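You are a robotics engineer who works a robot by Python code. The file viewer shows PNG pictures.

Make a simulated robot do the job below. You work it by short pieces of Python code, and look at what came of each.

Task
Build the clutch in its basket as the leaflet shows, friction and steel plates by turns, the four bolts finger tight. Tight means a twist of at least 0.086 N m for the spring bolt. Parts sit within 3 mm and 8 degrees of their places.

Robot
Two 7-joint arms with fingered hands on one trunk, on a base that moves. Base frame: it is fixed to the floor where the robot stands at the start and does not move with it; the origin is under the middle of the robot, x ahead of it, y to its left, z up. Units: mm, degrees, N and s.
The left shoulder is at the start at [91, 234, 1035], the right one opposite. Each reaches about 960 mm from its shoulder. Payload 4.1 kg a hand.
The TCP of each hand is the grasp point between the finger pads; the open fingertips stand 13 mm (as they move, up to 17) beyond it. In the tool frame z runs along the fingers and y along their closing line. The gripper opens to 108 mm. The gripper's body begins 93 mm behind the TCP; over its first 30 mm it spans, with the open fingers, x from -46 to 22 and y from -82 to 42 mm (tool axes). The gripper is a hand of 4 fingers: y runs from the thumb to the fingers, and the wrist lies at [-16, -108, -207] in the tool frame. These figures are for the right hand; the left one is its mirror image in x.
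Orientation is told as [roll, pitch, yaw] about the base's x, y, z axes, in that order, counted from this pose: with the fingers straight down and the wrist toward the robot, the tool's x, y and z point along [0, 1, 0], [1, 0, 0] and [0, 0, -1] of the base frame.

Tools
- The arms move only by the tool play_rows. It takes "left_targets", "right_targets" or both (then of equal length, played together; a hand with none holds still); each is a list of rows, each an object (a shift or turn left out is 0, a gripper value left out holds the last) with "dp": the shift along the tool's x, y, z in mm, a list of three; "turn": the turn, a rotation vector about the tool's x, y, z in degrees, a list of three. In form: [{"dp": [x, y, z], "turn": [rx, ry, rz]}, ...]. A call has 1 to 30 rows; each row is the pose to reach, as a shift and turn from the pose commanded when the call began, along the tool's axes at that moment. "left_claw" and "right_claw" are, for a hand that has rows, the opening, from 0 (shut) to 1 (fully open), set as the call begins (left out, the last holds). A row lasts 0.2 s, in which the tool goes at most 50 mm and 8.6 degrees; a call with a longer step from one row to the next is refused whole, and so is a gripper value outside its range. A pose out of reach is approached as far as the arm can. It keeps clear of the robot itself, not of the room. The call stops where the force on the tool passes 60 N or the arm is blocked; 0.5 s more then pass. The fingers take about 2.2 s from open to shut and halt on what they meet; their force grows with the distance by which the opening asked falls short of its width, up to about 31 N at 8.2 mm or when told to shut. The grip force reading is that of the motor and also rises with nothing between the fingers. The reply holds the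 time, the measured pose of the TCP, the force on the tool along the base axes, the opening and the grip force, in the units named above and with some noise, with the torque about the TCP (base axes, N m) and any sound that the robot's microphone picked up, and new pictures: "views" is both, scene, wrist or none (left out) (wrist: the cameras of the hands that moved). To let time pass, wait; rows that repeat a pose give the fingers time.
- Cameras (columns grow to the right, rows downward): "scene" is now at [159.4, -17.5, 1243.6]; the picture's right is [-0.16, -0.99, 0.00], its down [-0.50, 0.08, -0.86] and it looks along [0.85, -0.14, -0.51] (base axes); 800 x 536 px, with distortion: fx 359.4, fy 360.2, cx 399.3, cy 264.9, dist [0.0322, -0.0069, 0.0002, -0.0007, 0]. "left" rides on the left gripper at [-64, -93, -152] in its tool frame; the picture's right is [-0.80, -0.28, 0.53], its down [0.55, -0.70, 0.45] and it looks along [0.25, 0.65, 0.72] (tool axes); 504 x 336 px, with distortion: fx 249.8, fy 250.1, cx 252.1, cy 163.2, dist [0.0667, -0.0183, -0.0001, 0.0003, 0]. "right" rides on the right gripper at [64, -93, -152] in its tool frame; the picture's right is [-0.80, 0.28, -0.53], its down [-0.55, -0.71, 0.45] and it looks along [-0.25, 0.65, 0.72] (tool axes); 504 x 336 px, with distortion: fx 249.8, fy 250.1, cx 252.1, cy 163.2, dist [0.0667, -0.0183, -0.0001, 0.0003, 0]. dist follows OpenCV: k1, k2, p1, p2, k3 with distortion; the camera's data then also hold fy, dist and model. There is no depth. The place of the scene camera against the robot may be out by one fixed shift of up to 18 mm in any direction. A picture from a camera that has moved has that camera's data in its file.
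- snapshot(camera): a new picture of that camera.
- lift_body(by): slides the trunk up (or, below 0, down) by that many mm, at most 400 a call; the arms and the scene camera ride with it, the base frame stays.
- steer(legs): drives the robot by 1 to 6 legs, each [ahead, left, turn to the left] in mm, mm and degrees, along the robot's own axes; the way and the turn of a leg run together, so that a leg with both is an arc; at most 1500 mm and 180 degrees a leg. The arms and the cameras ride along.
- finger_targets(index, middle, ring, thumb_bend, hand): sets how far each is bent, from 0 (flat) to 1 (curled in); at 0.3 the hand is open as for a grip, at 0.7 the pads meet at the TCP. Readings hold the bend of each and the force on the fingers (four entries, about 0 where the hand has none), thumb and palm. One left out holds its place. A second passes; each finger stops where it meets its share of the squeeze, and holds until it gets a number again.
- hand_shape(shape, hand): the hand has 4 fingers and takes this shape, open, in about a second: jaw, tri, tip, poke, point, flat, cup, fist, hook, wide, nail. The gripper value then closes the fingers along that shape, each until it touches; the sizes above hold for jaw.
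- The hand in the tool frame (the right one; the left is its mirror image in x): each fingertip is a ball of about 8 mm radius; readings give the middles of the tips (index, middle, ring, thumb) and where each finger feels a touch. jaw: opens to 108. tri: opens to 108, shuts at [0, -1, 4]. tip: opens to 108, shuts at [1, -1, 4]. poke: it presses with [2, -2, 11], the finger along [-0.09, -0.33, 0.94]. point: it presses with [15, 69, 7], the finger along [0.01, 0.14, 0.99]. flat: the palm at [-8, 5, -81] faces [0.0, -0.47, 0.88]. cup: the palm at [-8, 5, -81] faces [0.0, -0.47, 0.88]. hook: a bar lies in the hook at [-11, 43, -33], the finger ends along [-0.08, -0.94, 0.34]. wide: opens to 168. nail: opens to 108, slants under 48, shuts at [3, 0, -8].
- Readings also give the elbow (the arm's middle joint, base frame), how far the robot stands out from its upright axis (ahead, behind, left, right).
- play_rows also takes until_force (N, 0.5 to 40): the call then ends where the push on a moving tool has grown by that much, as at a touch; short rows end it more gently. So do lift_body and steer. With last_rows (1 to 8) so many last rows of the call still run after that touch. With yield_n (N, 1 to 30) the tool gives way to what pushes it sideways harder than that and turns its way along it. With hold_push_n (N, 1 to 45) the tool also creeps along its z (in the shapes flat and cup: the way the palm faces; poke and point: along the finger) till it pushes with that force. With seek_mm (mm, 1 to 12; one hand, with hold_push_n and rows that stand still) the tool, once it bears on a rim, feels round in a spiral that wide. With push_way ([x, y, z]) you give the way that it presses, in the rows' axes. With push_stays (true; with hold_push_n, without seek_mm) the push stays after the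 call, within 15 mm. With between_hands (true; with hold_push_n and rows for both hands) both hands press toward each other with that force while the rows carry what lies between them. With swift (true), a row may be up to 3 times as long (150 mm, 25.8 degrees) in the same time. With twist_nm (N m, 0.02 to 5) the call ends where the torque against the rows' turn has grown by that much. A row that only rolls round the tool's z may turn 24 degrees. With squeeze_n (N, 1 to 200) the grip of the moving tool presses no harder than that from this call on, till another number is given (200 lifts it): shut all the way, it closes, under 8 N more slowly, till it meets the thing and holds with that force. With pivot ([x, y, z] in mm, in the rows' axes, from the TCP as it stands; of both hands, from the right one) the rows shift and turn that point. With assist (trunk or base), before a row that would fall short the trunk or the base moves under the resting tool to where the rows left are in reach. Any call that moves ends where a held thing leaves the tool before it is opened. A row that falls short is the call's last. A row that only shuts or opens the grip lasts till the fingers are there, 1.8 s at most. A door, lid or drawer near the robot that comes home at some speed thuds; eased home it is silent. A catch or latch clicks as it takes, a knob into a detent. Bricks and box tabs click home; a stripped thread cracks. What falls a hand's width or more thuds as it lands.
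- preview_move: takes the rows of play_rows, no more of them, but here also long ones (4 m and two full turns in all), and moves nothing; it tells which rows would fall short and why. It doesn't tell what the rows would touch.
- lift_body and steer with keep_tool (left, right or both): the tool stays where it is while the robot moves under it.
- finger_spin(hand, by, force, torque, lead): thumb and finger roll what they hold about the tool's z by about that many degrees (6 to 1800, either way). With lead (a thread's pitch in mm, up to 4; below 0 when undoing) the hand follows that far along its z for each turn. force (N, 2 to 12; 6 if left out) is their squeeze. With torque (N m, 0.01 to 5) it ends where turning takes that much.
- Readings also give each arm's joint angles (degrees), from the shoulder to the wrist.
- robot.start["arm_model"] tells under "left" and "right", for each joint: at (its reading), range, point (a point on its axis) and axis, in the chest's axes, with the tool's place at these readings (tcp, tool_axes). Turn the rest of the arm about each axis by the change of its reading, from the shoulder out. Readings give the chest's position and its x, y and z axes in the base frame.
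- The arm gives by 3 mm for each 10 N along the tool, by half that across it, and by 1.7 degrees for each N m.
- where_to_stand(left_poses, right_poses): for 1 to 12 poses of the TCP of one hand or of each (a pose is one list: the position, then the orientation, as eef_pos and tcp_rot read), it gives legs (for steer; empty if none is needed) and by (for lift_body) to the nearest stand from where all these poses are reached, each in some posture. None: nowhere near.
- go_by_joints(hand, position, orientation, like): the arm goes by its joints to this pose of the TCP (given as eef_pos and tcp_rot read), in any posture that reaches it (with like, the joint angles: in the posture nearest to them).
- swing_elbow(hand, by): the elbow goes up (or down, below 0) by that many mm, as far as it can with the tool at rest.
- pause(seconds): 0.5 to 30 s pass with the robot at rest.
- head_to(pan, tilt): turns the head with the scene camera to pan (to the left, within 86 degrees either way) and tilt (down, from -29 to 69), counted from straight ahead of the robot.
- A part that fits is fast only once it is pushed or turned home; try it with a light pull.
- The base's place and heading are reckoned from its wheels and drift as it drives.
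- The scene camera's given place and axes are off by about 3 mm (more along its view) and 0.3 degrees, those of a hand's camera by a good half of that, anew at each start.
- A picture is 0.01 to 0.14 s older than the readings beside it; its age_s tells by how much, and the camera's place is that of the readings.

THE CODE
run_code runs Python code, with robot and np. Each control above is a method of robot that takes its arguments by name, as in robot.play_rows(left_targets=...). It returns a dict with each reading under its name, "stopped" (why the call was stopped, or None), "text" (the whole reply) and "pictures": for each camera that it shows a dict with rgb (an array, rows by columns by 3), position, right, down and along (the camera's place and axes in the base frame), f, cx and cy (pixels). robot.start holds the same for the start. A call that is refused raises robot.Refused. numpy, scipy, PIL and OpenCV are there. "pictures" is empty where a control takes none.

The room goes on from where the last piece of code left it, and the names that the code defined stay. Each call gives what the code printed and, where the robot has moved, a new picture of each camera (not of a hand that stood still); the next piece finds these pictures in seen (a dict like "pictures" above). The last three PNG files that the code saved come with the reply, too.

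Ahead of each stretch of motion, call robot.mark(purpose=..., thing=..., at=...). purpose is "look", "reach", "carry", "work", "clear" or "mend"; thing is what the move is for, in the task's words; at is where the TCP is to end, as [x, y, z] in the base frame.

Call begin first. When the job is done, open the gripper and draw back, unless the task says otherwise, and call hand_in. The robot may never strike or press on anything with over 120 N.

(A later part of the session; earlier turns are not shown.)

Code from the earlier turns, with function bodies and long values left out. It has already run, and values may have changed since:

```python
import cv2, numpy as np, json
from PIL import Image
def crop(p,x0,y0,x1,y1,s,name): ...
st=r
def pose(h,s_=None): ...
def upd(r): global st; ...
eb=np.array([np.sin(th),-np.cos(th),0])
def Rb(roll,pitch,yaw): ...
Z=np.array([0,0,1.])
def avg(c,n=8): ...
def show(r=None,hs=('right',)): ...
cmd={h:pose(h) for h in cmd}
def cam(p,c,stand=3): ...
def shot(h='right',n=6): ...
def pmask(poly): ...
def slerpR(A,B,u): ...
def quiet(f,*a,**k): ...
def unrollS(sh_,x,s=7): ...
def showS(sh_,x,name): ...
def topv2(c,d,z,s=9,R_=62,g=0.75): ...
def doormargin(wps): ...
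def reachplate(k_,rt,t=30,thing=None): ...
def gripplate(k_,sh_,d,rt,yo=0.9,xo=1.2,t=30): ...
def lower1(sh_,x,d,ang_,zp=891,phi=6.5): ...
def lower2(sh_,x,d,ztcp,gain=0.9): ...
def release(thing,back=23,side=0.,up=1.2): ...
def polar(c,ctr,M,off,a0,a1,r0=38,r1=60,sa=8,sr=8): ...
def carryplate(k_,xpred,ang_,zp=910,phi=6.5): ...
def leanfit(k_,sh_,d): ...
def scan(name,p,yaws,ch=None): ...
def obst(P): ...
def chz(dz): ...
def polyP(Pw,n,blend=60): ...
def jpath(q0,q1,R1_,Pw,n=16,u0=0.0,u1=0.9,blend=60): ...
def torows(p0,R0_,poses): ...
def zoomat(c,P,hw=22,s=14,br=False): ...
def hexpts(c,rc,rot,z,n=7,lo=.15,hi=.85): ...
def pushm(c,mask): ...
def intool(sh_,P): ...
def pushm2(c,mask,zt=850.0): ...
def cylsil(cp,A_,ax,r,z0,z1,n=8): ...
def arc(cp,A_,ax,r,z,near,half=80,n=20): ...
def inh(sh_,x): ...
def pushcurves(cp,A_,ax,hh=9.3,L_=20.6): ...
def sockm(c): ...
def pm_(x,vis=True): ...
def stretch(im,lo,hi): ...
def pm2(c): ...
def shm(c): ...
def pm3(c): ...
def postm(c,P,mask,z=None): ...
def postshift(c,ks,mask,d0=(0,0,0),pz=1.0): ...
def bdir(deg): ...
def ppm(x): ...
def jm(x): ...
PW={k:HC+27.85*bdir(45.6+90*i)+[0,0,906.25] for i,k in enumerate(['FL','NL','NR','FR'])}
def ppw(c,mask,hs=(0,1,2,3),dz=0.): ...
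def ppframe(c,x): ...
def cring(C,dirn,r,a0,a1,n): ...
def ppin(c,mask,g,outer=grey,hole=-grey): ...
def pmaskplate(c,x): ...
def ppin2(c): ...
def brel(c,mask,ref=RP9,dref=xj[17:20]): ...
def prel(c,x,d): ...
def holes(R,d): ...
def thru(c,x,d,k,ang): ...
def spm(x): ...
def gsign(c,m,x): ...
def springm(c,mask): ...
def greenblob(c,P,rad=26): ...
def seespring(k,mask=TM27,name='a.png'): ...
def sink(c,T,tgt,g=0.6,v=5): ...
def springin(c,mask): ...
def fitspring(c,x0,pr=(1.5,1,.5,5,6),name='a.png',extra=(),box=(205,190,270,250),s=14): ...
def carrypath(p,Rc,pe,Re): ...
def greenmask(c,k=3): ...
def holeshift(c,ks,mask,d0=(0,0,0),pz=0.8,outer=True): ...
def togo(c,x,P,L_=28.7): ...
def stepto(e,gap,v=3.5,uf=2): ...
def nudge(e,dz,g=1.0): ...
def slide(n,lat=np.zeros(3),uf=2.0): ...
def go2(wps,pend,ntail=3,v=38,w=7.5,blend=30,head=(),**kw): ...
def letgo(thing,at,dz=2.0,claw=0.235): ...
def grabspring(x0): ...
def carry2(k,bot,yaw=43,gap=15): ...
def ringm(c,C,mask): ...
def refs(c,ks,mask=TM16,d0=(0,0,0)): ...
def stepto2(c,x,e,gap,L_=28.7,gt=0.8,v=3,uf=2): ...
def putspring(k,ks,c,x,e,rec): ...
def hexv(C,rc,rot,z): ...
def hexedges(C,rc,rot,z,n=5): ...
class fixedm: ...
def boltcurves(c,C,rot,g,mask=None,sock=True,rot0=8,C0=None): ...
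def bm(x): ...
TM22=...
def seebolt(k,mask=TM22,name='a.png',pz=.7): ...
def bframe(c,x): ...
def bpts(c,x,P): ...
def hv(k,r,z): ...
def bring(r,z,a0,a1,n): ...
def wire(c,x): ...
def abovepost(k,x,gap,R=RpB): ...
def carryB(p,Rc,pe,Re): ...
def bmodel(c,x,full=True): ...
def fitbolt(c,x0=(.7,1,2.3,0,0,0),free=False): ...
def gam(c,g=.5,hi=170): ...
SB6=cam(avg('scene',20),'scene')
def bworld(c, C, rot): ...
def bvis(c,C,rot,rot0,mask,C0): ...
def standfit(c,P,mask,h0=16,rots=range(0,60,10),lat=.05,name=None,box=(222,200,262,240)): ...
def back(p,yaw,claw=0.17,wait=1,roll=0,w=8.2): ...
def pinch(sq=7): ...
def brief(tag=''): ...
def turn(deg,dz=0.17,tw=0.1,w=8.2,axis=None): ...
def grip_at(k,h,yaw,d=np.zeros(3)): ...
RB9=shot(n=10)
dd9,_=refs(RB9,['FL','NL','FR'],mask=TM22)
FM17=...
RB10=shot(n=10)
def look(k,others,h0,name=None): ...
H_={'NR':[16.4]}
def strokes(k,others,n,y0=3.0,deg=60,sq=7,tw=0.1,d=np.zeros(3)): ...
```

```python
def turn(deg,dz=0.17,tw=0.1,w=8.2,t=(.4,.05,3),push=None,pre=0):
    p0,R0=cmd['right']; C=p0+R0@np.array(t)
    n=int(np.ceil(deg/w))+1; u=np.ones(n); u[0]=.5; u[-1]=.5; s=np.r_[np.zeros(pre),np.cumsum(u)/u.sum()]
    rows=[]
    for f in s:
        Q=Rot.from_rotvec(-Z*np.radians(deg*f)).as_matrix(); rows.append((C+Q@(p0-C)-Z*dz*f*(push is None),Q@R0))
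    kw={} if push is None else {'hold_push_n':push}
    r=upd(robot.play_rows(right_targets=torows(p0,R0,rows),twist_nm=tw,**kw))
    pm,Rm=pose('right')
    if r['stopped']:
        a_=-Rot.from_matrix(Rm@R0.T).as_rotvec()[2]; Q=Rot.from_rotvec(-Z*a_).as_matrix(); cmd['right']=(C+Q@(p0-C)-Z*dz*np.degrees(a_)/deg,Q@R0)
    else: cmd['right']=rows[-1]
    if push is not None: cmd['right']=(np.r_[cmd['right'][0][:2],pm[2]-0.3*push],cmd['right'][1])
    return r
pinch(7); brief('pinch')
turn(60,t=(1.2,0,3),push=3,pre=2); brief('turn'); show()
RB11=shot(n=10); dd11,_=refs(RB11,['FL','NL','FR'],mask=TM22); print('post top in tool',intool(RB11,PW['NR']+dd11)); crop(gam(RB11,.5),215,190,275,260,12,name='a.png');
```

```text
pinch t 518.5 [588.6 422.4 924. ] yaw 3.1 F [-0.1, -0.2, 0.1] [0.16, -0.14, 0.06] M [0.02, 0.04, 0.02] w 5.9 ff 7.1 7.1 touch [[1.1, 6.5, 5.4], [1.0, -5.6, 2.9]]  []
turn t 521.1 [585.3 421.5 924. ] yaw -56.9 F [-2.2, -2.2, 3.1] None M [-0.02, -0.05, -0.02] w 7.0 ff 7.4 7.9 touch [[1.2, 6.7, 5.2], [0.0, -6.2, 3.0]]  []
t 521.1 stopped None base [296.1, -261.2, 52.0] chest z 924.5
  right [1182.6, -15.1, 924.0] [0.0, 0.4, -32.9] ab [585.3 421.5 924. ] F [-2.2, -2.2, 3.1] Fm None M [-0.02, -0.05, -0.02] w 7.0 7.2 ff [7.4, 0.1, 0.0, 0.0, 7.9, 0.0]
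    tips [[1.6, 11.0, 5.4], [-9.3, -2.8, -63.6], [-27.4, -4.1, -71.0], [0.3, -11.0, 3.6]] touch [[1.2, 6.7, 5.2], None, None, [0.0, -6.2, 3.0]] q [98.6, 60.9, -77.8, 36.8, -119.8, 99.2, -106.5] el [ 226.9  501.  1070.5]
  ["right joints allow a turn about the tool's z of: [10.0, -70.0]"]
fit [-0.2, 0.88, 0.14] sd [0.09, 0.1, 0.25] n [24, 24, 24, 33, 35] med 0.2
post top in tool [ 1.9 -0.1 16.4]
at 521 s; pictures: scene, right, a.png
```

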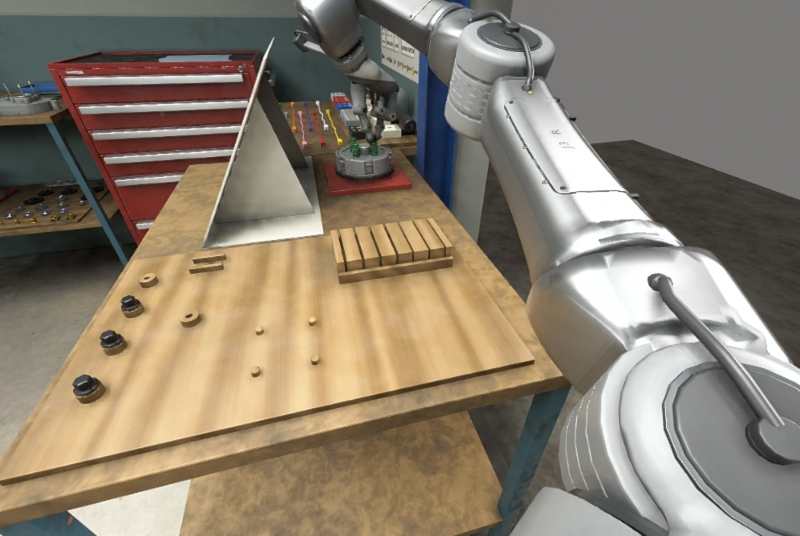

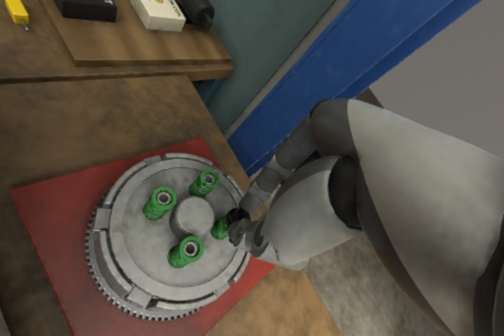

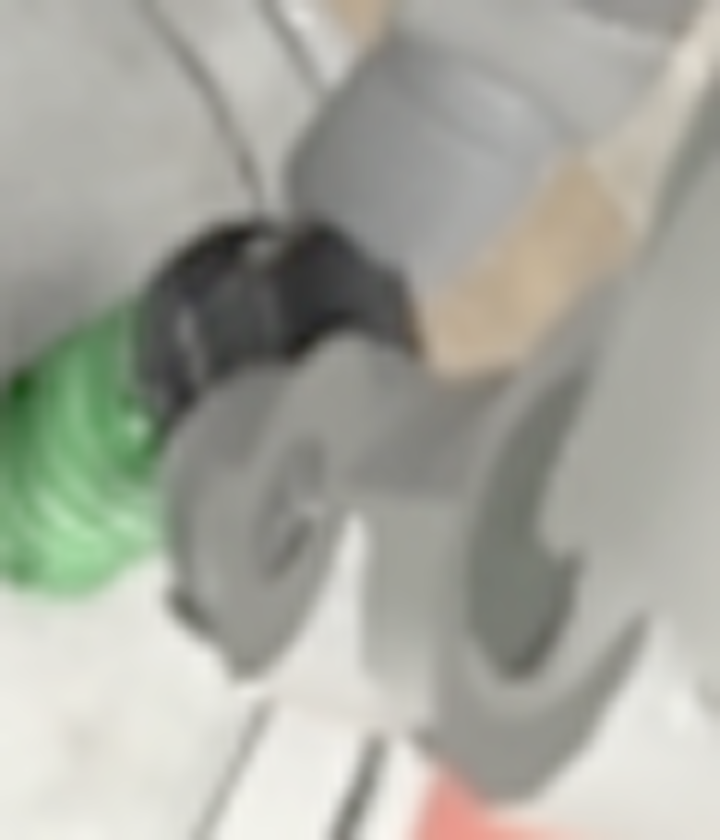

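```python
def strokes(k,others,n,y0=3.0,deg=60,sq=7,tw=0.1,d=np.zeros(3),push=None,first_back=False):
    global TT
    for i in range(n):
        if not(first_back and i==0):
            pinch(sq); ff=st['right_finger forces']
            if min(ff[0],ff[4])<2: brief('poor pinch'); return 'pinch'
            turn(deg,tw=tw,push=push,pre=1 if push else 0,t=(.4+.5*(TT[0]-.4),.5*TT[1],3)); brief('turn')
            if st['stopped']: return 'stopped'
        back(grip_at(k,H_[k][-1]+.4,y0,d),y0)
        if st['stopped']: brief('back'); return 'stopped back'
        c,d_,y=look(k,others,H_[k][-1]); H_[k].append(round(float(y[0]),2))
        TT=intool(c,PW[k]+d_+[0,0,y[0]])
        if abs(TT[0]-.4)>2.3 or abs(TT[1])>2.5: return 'off centre'
    return 'ok'
TT=np.array([.4,0,2])
print(strokes('NR',['FL','NL','FR'],4,push=3,first_back=True,d=-0.7*eb),H_)
c,d,y=look('NR',['FL','NL','FR'],H_['NR'][-1],'a.png')
```

```text
dd [0.3 0.8 0.2] h 16.35 rot 45.1 top in tool [1.4 0.3 1.4]
turn t 528.9 [586.1 422.4 923.8] yaw -57.0 F [-1.1, -1.8, 1.8] None M [-0.02, -0.04, 0.02] w 7.3 ff 7.9 7.4 touch [[0.9, 4.6, 5.1], [1.0, -6.8, 2.7]]  []
dd [0.2 0.9 0.5] h 15.51 rot 45.0 top in tool [ 2.  -0.   0.9]
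turn t 536.1 [585.9 423.2 921.3] yaw -56.9 F [-0.5, -0.4, 1.9] None M [0.0, -0.04, 0.03] w 9.2 ff 7.2 7.0 touch [[0.0, 5.2, 3.8], [0.8, -7.0, 2.6]]  []
dd [-0.3  0.3 -0.7] h 15.43 rot 42.1 top in tool [2.5 0.1 2.6]
turn t 543.3 [585.9 422.6 923.6] yaw -57.0 F [-1.2, -1.5, 3.1] None M [0.04, 0.02, 0.03] w 9.2 ff 6.4 6.4 touch [[0.3, 4.5, 4.2], [0.8, -7.5, 2.5]]  []
dd [-0.1  1.3  0.7] h 15.04 rot 48.3 top in tool [ 2.  -1.   2.4]
ok {'NR': [16.4, 16.19, 16.07, 16.92, 16.62, 16.35, 15.51, 15.43, 15.04]}
dd [-0.1  1.3  0.7] h 15.04 rot 48.8 top in tool [ 2.1 -1.   2.4]
at 547 s; pictures: scene, right, a.png
```

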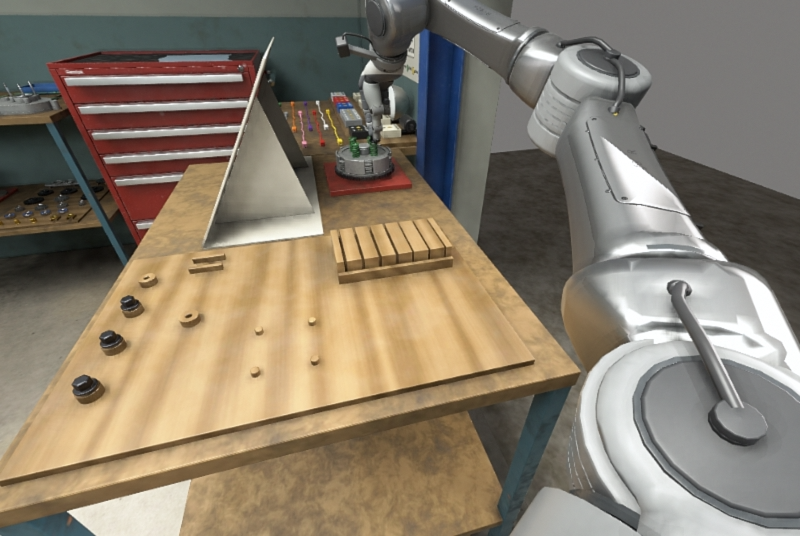

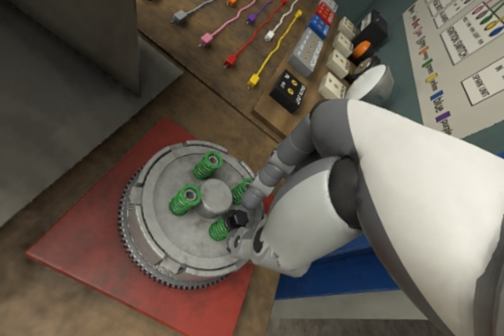

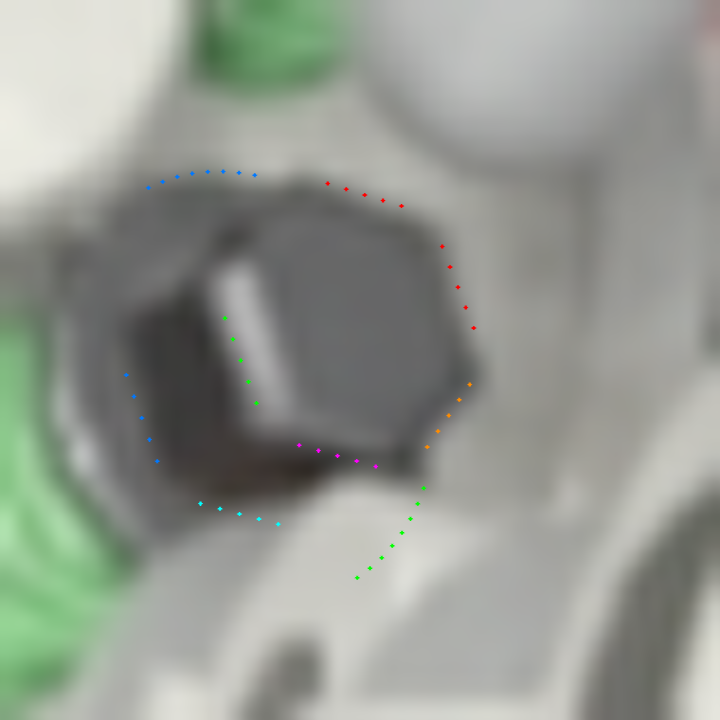

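```python
def strokes(k,others,n,y0=3.0,deg=60,sq=7,tw=0.1,d=np.zeros(3),push=None,first_back=False,g=.6,step=.25):
    global TT
    for i in range(n):
        if not(first_back and i==0):
            pinch(sq); ff=st['right_finger forces']
            if min(ff[0],ff[4])<2: brief('poor pinch'); return 'pinch'
            turn(deg,tw=tw,push=push,pre=1 if push else 0,t=(.4+.5*(TT[0]-.4),.5*TT[1],3)); brief('turn')
            if st['stopped']: return 'stopped'
        err=Rb(0,0,y0)@(TT-[.4,.05,2.2])*[1,1,0]; cmd['right']=(cmd['right'][0]-g*err,cmd['right'][1])
        back(grip_at(k,H_[k][-1]-step+.3,y0,d),y0)
        if st['stopped']: brief('back'); return 'stopped back'
        c,d_,y=look(k,others,H_[k][-1]); H_[k].append(round(float(y[0]),2))
        TT=intool(c,PW[k]+d_+[0,0,y[0]])
        if abs(TT[0]-.4)>2.6 or abs(TT[1])>2.6: return 'off centre'
    return 'ok'
TT=intool(c,PW['NR']+d+[0,0,y[0]])
print(strokes('NR',['FL','NL','FR'],6,push=2,d=-0.7*eb),H_)
if not st['stopped']: c,d,y=look('NR',['FL','NL','FR'],H_['NR'][-1],'a.png')
else: show(); crop(gam(shot(),.5),215,190,275,260,12,name='a.png')
```

```text
turn t 550.4 [587.2 422.5 923.5] yaw -56.7 F [-1.1, -2.0, 1.6] None M [0.01, 0.0, 0.02] w 5.9 ff 7.0 7.6 touch [[0.7, 4.1, 4.9], [0.9, -7.1, 2.6]]  []
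dd [-0.1  1.1 -0.7] h 15.21 rot 45.0 top in tool [ 1.3 -0.1  1.1]
turn t 557.5 [587.4 421.9 921.7] yaw -57.0 F [-0.8, -2.0, 1.6] None M [-0.03, -0.01, 0.02] w 6.3 ff 7.1 7.0 touch [[0.1, 6.2, 5.4], [1.2, -6.9, 3.2]]  []
dd [ 0.6 -0.3  0.1] h 15.06 rot 47.5 top in tool [ 0.9 -0.1  1.2]
turn t 564.7 [588.  421.7 920.6] yaw -56.8 F [-1.4, -1.3, 0.4] None M [0.02, -0.02, -0.03] w 9.8 ff 6.1 6.4 touch [[0.1, 6.2, 4.6], [2.5, -6.0, 3.1]]  []
dd [0.4 1.2 0.2] h 14.91 rot 45.8 top in tool [-0.1  0.9  2.6]
turn t 571.7 [587.  419.2 921.7] yaw -56.9 F [0.3, -1.4, 2.0] None M [-0.01, 0.03, 0.01] w 10.4 ff 6.7 6.2 touch [[0.3, 5.8, 4.1], [2.3, -5.8, 4.1]]  []
dd [-0.   1.5  0.5] h 14.48 rot 48.9 top in tool [-0.1 -0.1  4.3]
turn t 579.1 [587.2 418.9 931.1] yaw -56.7 F [-0.8, 0.5, 1.5] None M [0.0, -0.01, -0.02] w 0.9 ff 0.0 0.0 touch [] stopped in row 10 (right hand): the held thing left the tool; the commanded pose is now the measured one []
stopped {'NR': [16.4, 16.19, 16.07, 16.92, 16.62, 16.35, 15.51, 15.43, 15.04, 15.21, 15.06, 14.91, 14.48]}
t 579.1 stopped stopped in row 10 (right hand): the held thing left the tool; the commanded pose is now the measured one base [296.0, -261.2, 52.0] chest z 923.9
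  right [1183.3, -12.0, 931.1] [-0.3, 0.0, -32.7] ab [587.2 418.9 931.1] F [-0.8, 0.5, 1.5] Fm None M [0.0, -0.01, -0.02] w 0.9 6.7 ff [0.0, 0.0, 0.1, 0.0, 0.0, 0.1]
    tips [[1.4, 7.3, 4.0], [-10.7, -4.3, -51.8], [-26.7, -7.0, -59.3], [1.2, -5.5, 2.5]] touch None q [99.6, 60.2, -78.4, 35.7, -120.1, 99.5, -107.2] el [ 226.   495.1 1074.4]
  ["right joints allow a turn about the tool's z of: [10.0, -70.0]", 'stopped in row 10 (right hand): the held thing left the tool; the commanded pose is now the measured one']
at 579 s; pictures: scene, right, a.png
```

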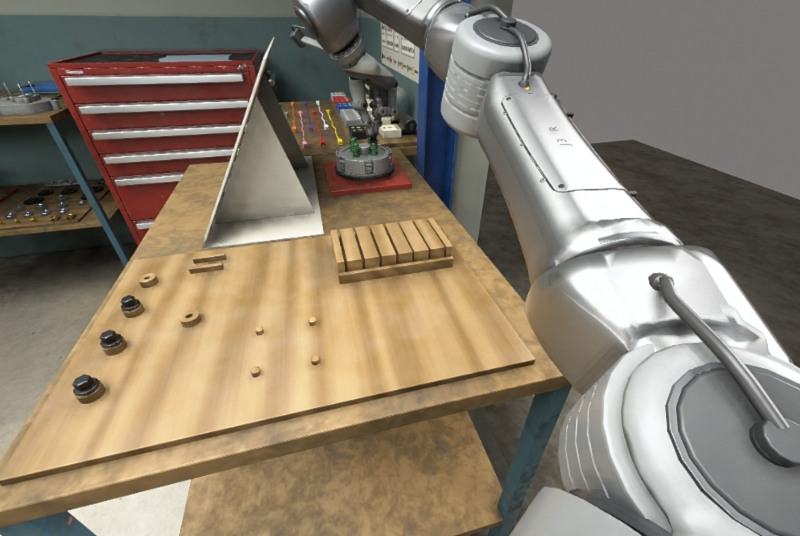

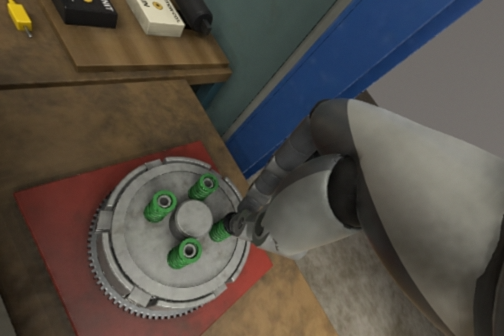

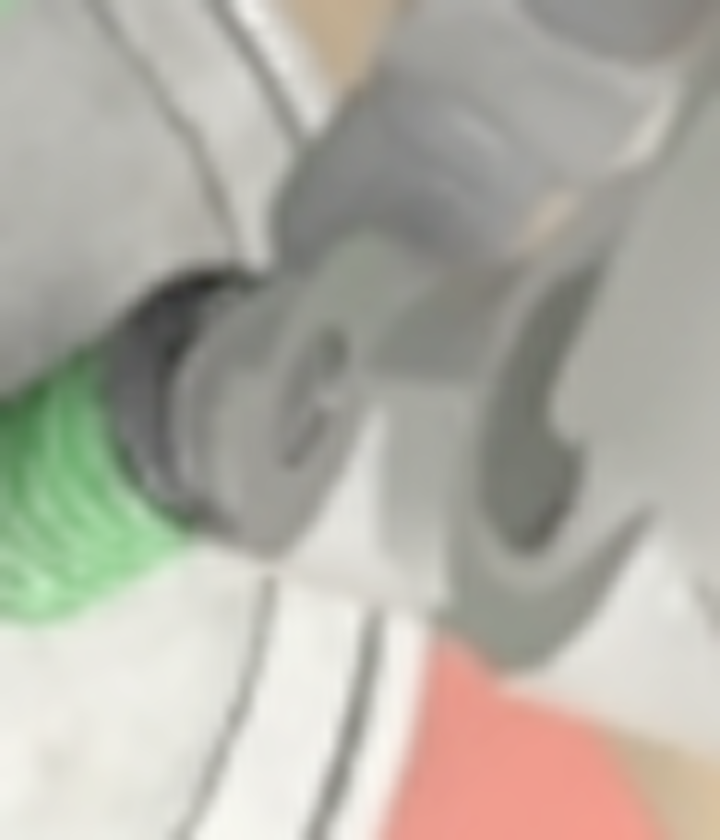

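```python
robot.mark(purpose='mend',thing='spring bolt',at=[float(v) for v in grip_at('NR',13.8,3)])
c=shot(n=8); cmd['right']=(c['tp'].copy(),c['tR'].copy()); p0,R0=cmd['right']
pe=grip_at('NR',14.3-.5,3,-0.7*eb); Re=Rb(0,0,3)
rows=[(p0,R0)]*2+list(sample([(p0,R0),(np.r_[pe[:2],p0[2]-1],slerpR(R0,Re,.45)),(pe,Re)],30,8.2,True,0,1))
upd(robot.play_rows(right_targets=torows(p0,R0,rows),right_claw=0.17)); cmd['right']=(pe,Re); brief('back')
c,d,y=look('NR',['FL','NL','FR'],14.3,'a.png')
```

```text
back t 582.6 [587.8 421.7 923.2] yaw 3.0 F [-1.1, -1.3, 1.0] None M [0.02, 0.02, 0.0] w 20.5 ff 0.1 0.0 touch []  []
dd [0.6 0.6 0.5] h 14.46 rot 38.3 top in tool [1.4 0.1 1.3]
at 583 s; pictures: scene, right, a.png
```

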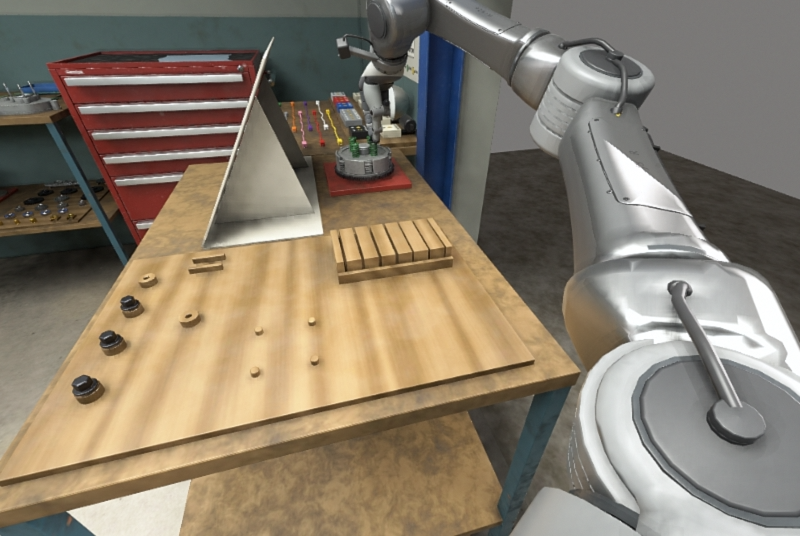

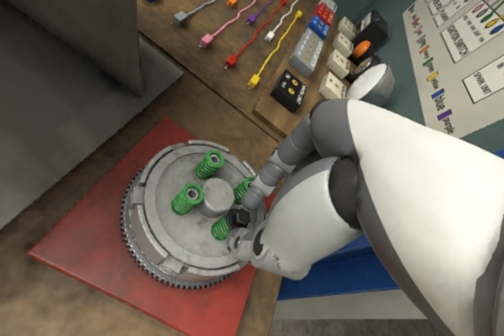

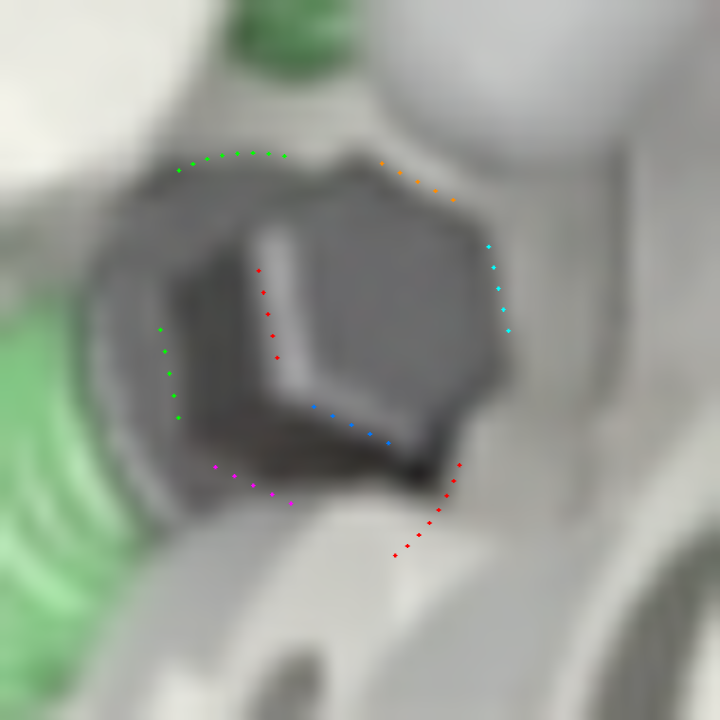

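```python
TG=np.array([.5,0,1.5])
def strokes(k,others,n,y0=3.0,deg=60,sq=7,tw=0.1,d=np.zeros(3),push=None,first_back=False,g=.5,step=.17,w=8.2):
    global TT,LOOK
    for i in range(n):
        if not(first_back and i==0):
            pinch(sq); ff=st['right_finger forces']
            if min(ff[0],ff[4])<2: brief('poor pinch'); return 'pinch'
            turn(deg,dz=.4,tw=tw,push=push,pre=1 if push else 0,t=(.4+.5*(TT[0]-.4),.5*TT[1],3),w=w); brief('turn')
            if st['stopped']: return 'stopped'
        err=Rb(0,0,y0)@(TT-TG); 
        if push: err[2]=0
        cmd['right']=(cmd['right'][0]-g*err,cmd['right'][1])
        HS[k]=HS[k]-step
        back(grip_at(k,HS[k]-.6,y0,d),y0)
        if st['stopped']: brief('back'); return 'stopped back'
        LOOK=c,d_,y=look(k,others,HS[k]); H_[k].append(round(float(y[0]),2)); HS[k]+=.4*(y[0]-HS[k])
        TT=intool(c,PW[k]+d_+[0,0,HS[k]])
        if abs(TT[0]-.4)>2.6 or abs(TT[1])>2.6 or not -1<TT[2]<3.3: return 'off centre'
    return 'ok'
HS={'NR':14.45}; TT=intool(c,PW['NR']+d+[0,0,y[0]])
robot.mark(purpose='work',thing='spring bolt',at=[float(v) for v in grip_at('NR',13,3)])
print(strokes('NR',['FL','NL','FR'],7,d=-0.7*eb),H_)
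def after(k,others):
    if not st['stopped']: return look(k,others,HS[k],'a.png')
    show(); crop(gam(shot(),.5),215,190,275,260,12,name='a.png')
after('NR',['FL','NL','FR']);
```

```text
turn t 586.4 [586.3 423.1 921.1] yaw -56.7 F [-0.7, -0.7, 0.6] None M [-0.04, -0.02, 0.0] w 9.4 ff 5.9 6.4 touch [[1.3, 5.8, 4.0], [1.0, -5.7, 2.9]]  []
dd [ 0.3  0.5 -0.5] h 14.24 rot 51.1 top in tool [-0.2 -0.7 -0.9]
turn t 593.3 [588.5 420.4 920.1] yaw -57.0 F [-0.2, -1.2, 0.6] None M [-0.04, -0.04, 0.0] w 9.8 ff 6.8 5.5 touch [[0.7, 5.9, 4.9], [1.2, -7.0, 2.8]]  []
dd [-0.5 -0.3 -0.3] h 14.17 rot 45.6 top in tool [0.8 0.5 0.1]
turn t 601.2 [584.8 421.8 922.2] yaw -57.2 F [1.6, -0.5, -2.6] None M [-0.05, -0.01, 0.02] w 7.2 ff 6.3 6.0 touch [[0.8, 6.3, 4.7], [0.7, -5.2, 3.1]]  []
dd [ 0.6  1.  -0.2] h 13.93 rot 42.2 top in tool [0.5 0.9 1.6]
turn t 608.1 [586.6 421.2 922.3] yaw -56.9 F [0.7, 0.4, -1.5] None M [-0.01, 0.02, 0.01] w 8.0 ff 6.7 5.8 touch [[0.6, 6.1, 4.7], [1.0, -6.0, 3.7]]  []
dd [-0.3  0.6  0.1] h 13.8 rot 48.9 top in tool [-0.3  0.4  3.2]
turn t 615.4 [586.5 420.7 922.5] yaw -57.0 F [1.9, -1.8, 0.7] None M [0.0, 0.01, 0.02] w 8.2 ff 7.4 6.2 touch [[0.2, 6.4, 4.0], [0.8, -6.8, 3.3]]  []
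dd [0.  0.7 0.4] h 13.25 rot 46.6 top in tool [ 0.3 -0.2  1.8]
turn t 622.7 [586.  420.7 921.2] yaw -57.2 F [-0.4, -1.4, 0.1] None M [0.02, 0.0, -0.01] w 9.1 ff 5.4 4.9 touch [[0.8, 6.4, 4.0], [0.6, -6.9, 3.8]]  []
dd [ 0.3  0.1 -0.1] h 13.58 rot 48.8 top in tool [ 0.7 -0.5  2.3]
turn t 629.7 [586.6 422.9 920.9] yaw -56.8 F [1.3, 0.5, 2.8] None M [0.0, 0.0, 0.01] w 9.9 ff 7.4 5.9 touch [[0.3, 5.8, 4.8], [1.4, -5.8, 3.1]]  []
dd [-0.   1.4  0.6] h 13.35 rot 45.0 top in tool [0.9 0.6 0.9]
ok {'NR': [16.4, 16.19, 16.07, 16.92, 16.62, 16.35, 15.51, 15.43, 15.04, 15.21, 15.06, 14.91, 14.48, 14.24, 14.17, 13.93, 13.8, 13.25, 13.58, 13.35]}
dd [-0.   1.4  0.6] h 13.35 rot 45.3 top in tool [0.9 0.6 0.8]
at 633 s; pictures: scene, right, a.png
```

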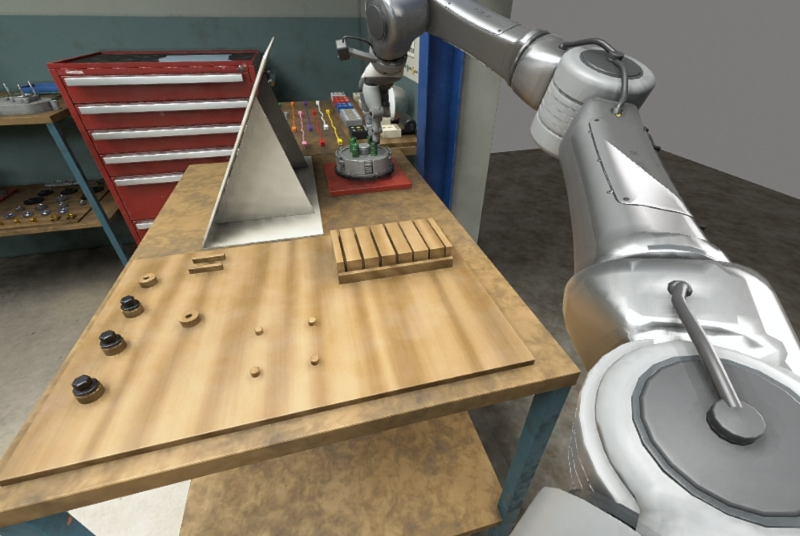

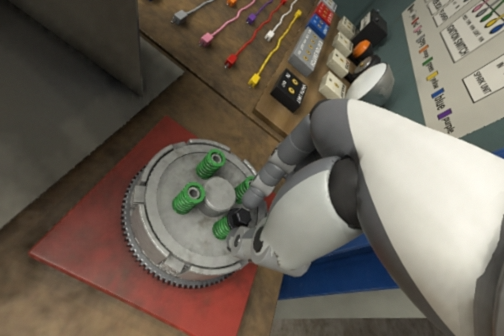

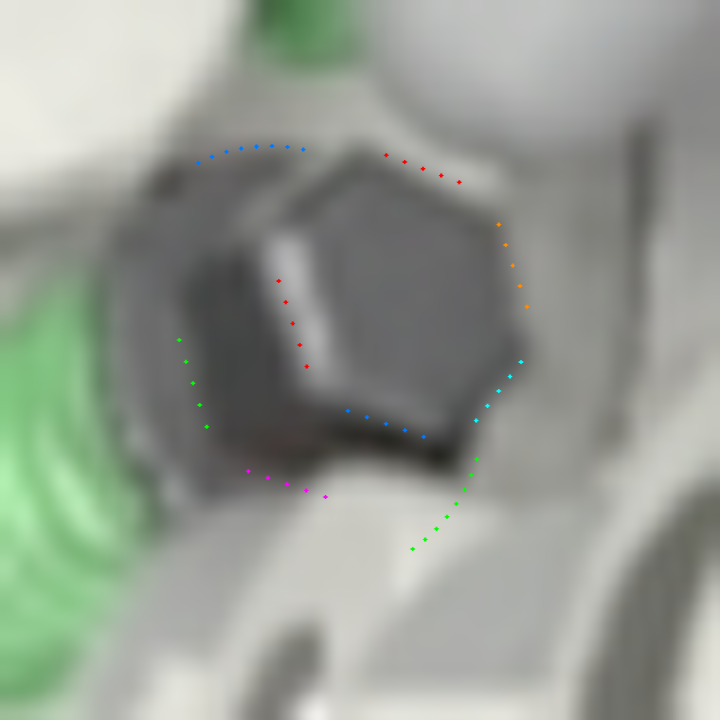

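```python
print(strokes('NR',['FL','NL','FR'],6,d=-0.7*eb,tw=0.07,sq=8,g=.35),H_['NR'][-8:])
after('NR',['FL','NL','FR']);
```

```text
turn t 636.6 [587.4 421.  921.3] yaw -57.1 F [-1.2, -1.7, 0.2] None M [-0.06, 0.04, 0.01] w 7.7 ff 7.1 7.5 touch [[1.1, 6.4, 4.0], [0.1, -5.9, 3.3]]  []
dd [ 0.2  1.  -0.2] h 13.64 rot 44.1 top in tool [1.4 1.3 0.9]
turn t 643.8 [587.6 420.8 920.5] yaw -57.3 F [-1.6, -1.1, 1.8] None M [0.01, -0.01, 0.02] w 8.3 ff 6.7 7.4 touch [[0.8, 7.6, 3.8], [0.9, -6.6, 2.8]]  []
dd [0.3 0.7 0. ] h 13.34 rot 52.6 top in tool [ 0.3 -0.3  1. ]
turn t 651.6 [587.6 421.4 920.3] yaw -57.1 F [-1.2, -1.7, 1.9] None M [-0.02, 0.01, 0.0] w 9.5 ff 6.7 7.2 touch [[-0.4, 5.7, 4.5], [1.1, -7.6, 3.8]]  []
dd [ 0.   0.4 -0.1] h 13.21 rot 46.8 top in tool [ 0.7 -0.5  0.6]
turn t 659.0 [587.9 422.2 920.8] yaw -56.8 F [0.1, -1.4, 0.7] None M [-0.02, 0.04, -0.01] w 8.8 ff 7.6 7.2 touch [[0.3, 6.2, 3.9], [1.6, -6.1, 3.7]]  []
dd [ 0.3  0.4 -0.8] h 13.09 rot 51.1 top in tool [-0.  -0.2  1.2]
turn t 666.0 [587.7 420.9 919.6] yaw -56.8 F [0.5, -1.8, 0.5] None M [-0.02, 0.04, -0.01] w 9.0 ff 7.2 6.8 touch [[0.2, 6.9, 3.9], [0.4, -6.7, 2.5]]  []
dd [0.1 1.5 0.5] h 12.7 rot 55.5 top in tool [ 0.4 -0.7  2.2]
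turn t 673.3 [587.9 421.3 920.9] yaw -56.8 F [1.2, -1.2, -0.8] None M [0.0, -0.03, 0.05] w 5.5 ff 8.6 7.4 touch [[0.9, 5.2, 5.5], [0.9, -6.9, 3.9]]  []
dd [-0.4  1.  -0.7] h 12.16 rot 51.6 top in tool [ 0.1 -0.5  2.2]
ok [13.58, 13.35, 13.64, 13.34, 13.21, 13.09, 12.7, 12.16]
dd [-0.4  1.  -0.7] h 12.13 rot 51.3 top in tool [ 0.1 -0.5  2.2]
at 677 s; pictures: scene, a.png
```

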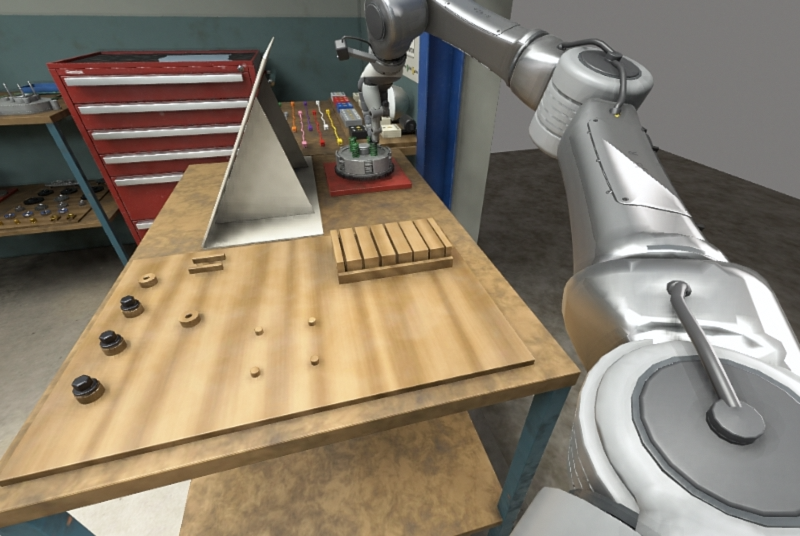

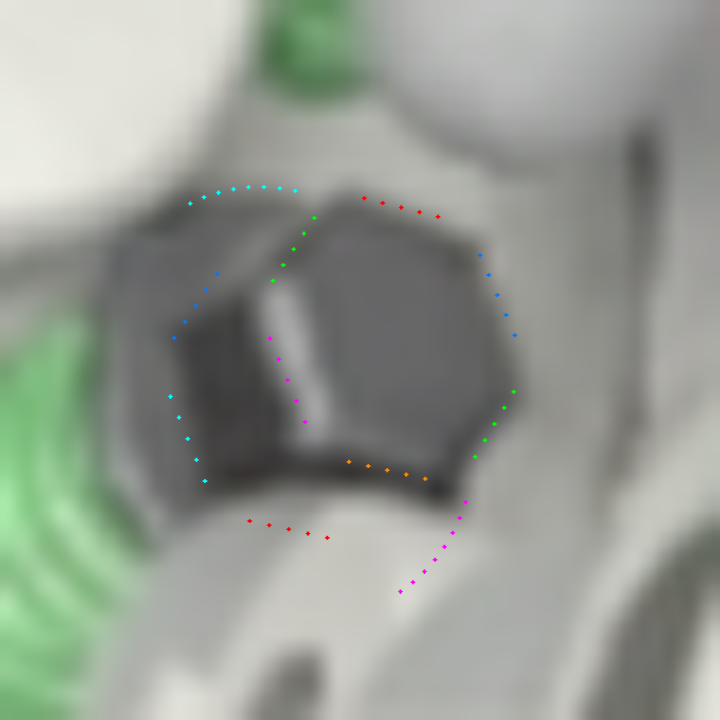

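```python
print(strokes('NR',['FL','NL','FR'],6,d=-0.7*eb,tw=0.07,sq=8,g=.35),H_['NR'][-8:])
after('NR',['FL','NL','FR']);
```

```text
turn t 680.3 [586.2 421.5 920. ] yaw -57.2 F [1.4, -0.6, -0.9] None M [-0.01, -0.01, 0.06] w 5.0 ff 9.3 8.0 touch [[-0.1, 4.7, 5.2], [1.3, -7.3, 3.5]]  []
dd [ 0.4  1.1 -0.4] h 12.0 rot 48.3 top in tool [ 0.4 -0.3  2.1]
turn t 687.7 [587.9 422.3 919.3] yaw -57.3 F [-2.3, -3.8, 0.4] None M [0.0, 0.0, -0.02] w 8.4 ff 7.9 6.4 touch [[2.4, 4.2, 5.2], [-0.9, -8.1, 3.0]]  []
dd [ 0.6  0.3 -0.4] h 12.92 rot 17.4 top in tool [2.  0.6 0.1]
turn t 696.7 [585.7 421.3 921.2] yaw -57.0 F [-1.8, -5.0, 2.7] None M [0.0, 0.01, 0.08] w 11.0 ff 6.6 8.4 touch [[3.0, 5.1, 3.9], [3.1, -6.5, 1.9]]  ['heard: pop']
dd [ 1.3  0.6 -0.3] h 12.69 rot 20.4 top in tool [0.4 1.  2.3]
turn t 705.9 [587.5 419.4 920.6] yaw -56.8 F [4.0, 3.4, 1.4] None M [0.08, 0.04, 0.02] w 10.2 ff 7.4 6.6 touch [[-2.1, 5.6, 3.5], [-0.8, -6.0, 4.0]]  []
dd [0.7 1.4 0.2] h 11.92 rot 12.1 top in tool [-1.3  0.1  2.2]
turn t 713.0 [587.4 421.7 919.3] yaw -38.0 F [-0.6, 0.4, -0.5] None M [0.02, 0.0, 0.05] w 5.8 ff 8.5 9.1 touch [[0.4, 6.0, 4.2], [2.5, -7.5, 4.2]] stopped in row 7 (right hand): the torque grew by the amount asked; the commanded pose is now the measured one []
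stopped [13.21, 13.09, 12.7, 12.16, 12.0, 12.92, 12.69, 11.92]
t 713.0 stopped stopped in row 7 (right hand): the torque grew by the amount asked; the commanded pose is now the measured one base [296.1, -261.2, 52.0] chest z 924.1
  right [1184.6, -14.4, 919.3] [0.6, 0.2, -14.0] ab [587.4 421.7 919.3] F [-0.6, 0.4, -0.5] Fm None M [0.02, 0.0, 0.05] w 5.8 7.8 ff [8.5, 0.0, 0.0, 0.1, 9.1, 0.0]
    tips [[1.2, 9.9, 3.6], [-8.8, -3.9, -62.8], [-27.6, -4.8, -71.1], [-0.1, -12.8, 3.6]] touch [[0.4, 6.0, 4.2], None, None, [2.5, -7.5, 4.2]] q [95.7, 68.4, -74.9, 48.7, -115.9, 90.5, -117.4] el [ 215.8  553.8 1063.6]
  ["right joints allow a turn about the tool's z of: [30.0, -50.0]", 'stopped in row 7 (right hand): the torque grew by the amount asked; the commanded pose is now the measured one']
at 713 s; pictures: scene, right, a.png
```

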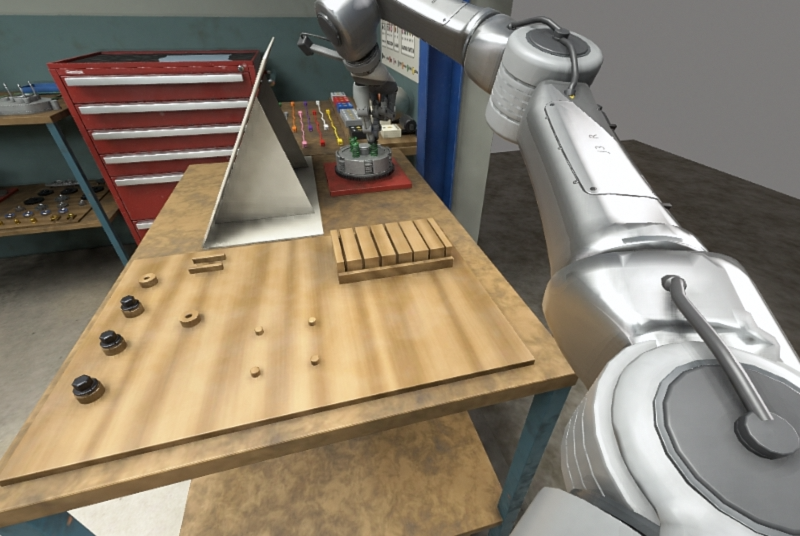

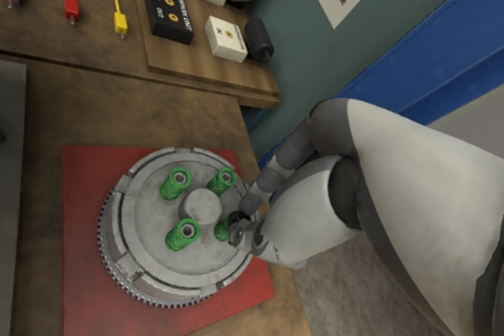

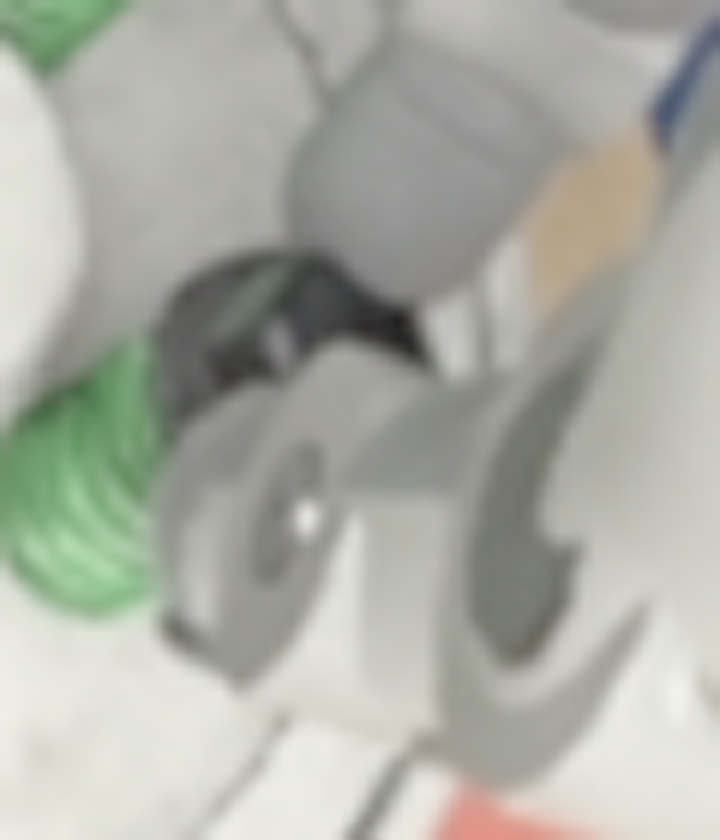

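```python
print(st['text'])
RB12=shot(n=16); SB12=cam(avg('scene',20),'scene')
dd12,_=refs(RB12,['FL','NL','FR'],mask=TM22)
crop(gam(RB12,.8),95,140,285,315,6,name='a.png')
bx_=zoomat(SB12,PW['NR']-20*eb-[0,0,15],hw=40)
Image.fromarray(np.hstack([crop(SB6,*bx_,9),crop(SB12,*bx_,9)])).save('b.png')
df=np.abs(SB12['rgb'].astype(int)-SB6['rgb'].astype(int)).max(2); Image.fromarray(np.clip(df*4,0,255).astype(np.uint8)).save('c.png')
```

```text
t: 713.0
left_eef_pos: [460.3, 294.7, 952.1]
left_tcp_rot: [0.2, -0.1, 37.1]
left_contact_force: [-0.9, 0.8, -0.6]
left_moment: [0.01, 0.01, 0.03]
left_grip_width: 107.8
left_finger_force: 0.0
left_shape: jaw
left_bend: [0.3, 0.3, 0.3, 0.3]
left_finger forces: [0.1, 0.0, 0.0, 0.0, 0.0, 0.0]
left_fingertips: [[-9.4, 61.4, 3.9], [9.6, 61.6, 3.9], [27.8, 61.8, -0.2], [7.2, -60.6, 2.0]]
left_joint angles: [78.6, 76.3, -38.8, 133.4, 86.2, -89.4, 61.2]
left_elbow: [56.5, 313.9, 1018.0]
right_eef_pos: [1184.6, -14.4, 919.3]
right_tcp_rot: [0.6, 0.2, -14.0]
right_contact_force: [-0.6, 0.4, -0.5]
right_moment: [0.02, 0.0, 0.05]
right_grip_width: 5.8
right_finger_force: 7.8
right_shape: tip
right_bend: [0.67, 1.0, 1.0, 0.68]
right_finger forces: [8.5, 0.0, 0.0, 0.1, 9.1, 0.0]
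right_fingertips: [[1.2, 9.9, 3.6], [-8.8, -3.9, -62.8], [-27.6, -4.8, -71.1], [-0.1, -12.8, 3.6]]
right_touch: [[0.4, 6.0, 4.2], -, -, [2.5, -7.5, 4.2]]
right_joint angles: [95.7, 68.4, -74.9, 48.7, -115.9, 90.5, -117.4]
right_elbow: [898.9, -286.2, 1063.6]
right joints allow a turn about the tool's z of: [30.0, -50.0]
trunk travel left (down, up): [-431.0, 509.0]
robot x, y, heading: [296.1, -261.2, 52.0]
stands out: [782.0, 289.0, 616.0, 602.0]
chest position: [298.5, -259.5, 924.1]
chest axes: [[0.6156, 0.788, -0.0041], [-0.788, 0.6156, 0.0005], [0.0029, 0.0029, 1.0]]
head pan, tilt: [-42.0, 35.0]
stopped in row 7 (right hand): the torque grew by the amount asked; the commanded pose is now the measured one
fit [-0.09, 0.58, -0.57] sd [0.12, 0.1, 0.3] n [20, 12, 20, 31, 32] med 0.28
at 713 s; pictures: a.png, b.png, c.png
```

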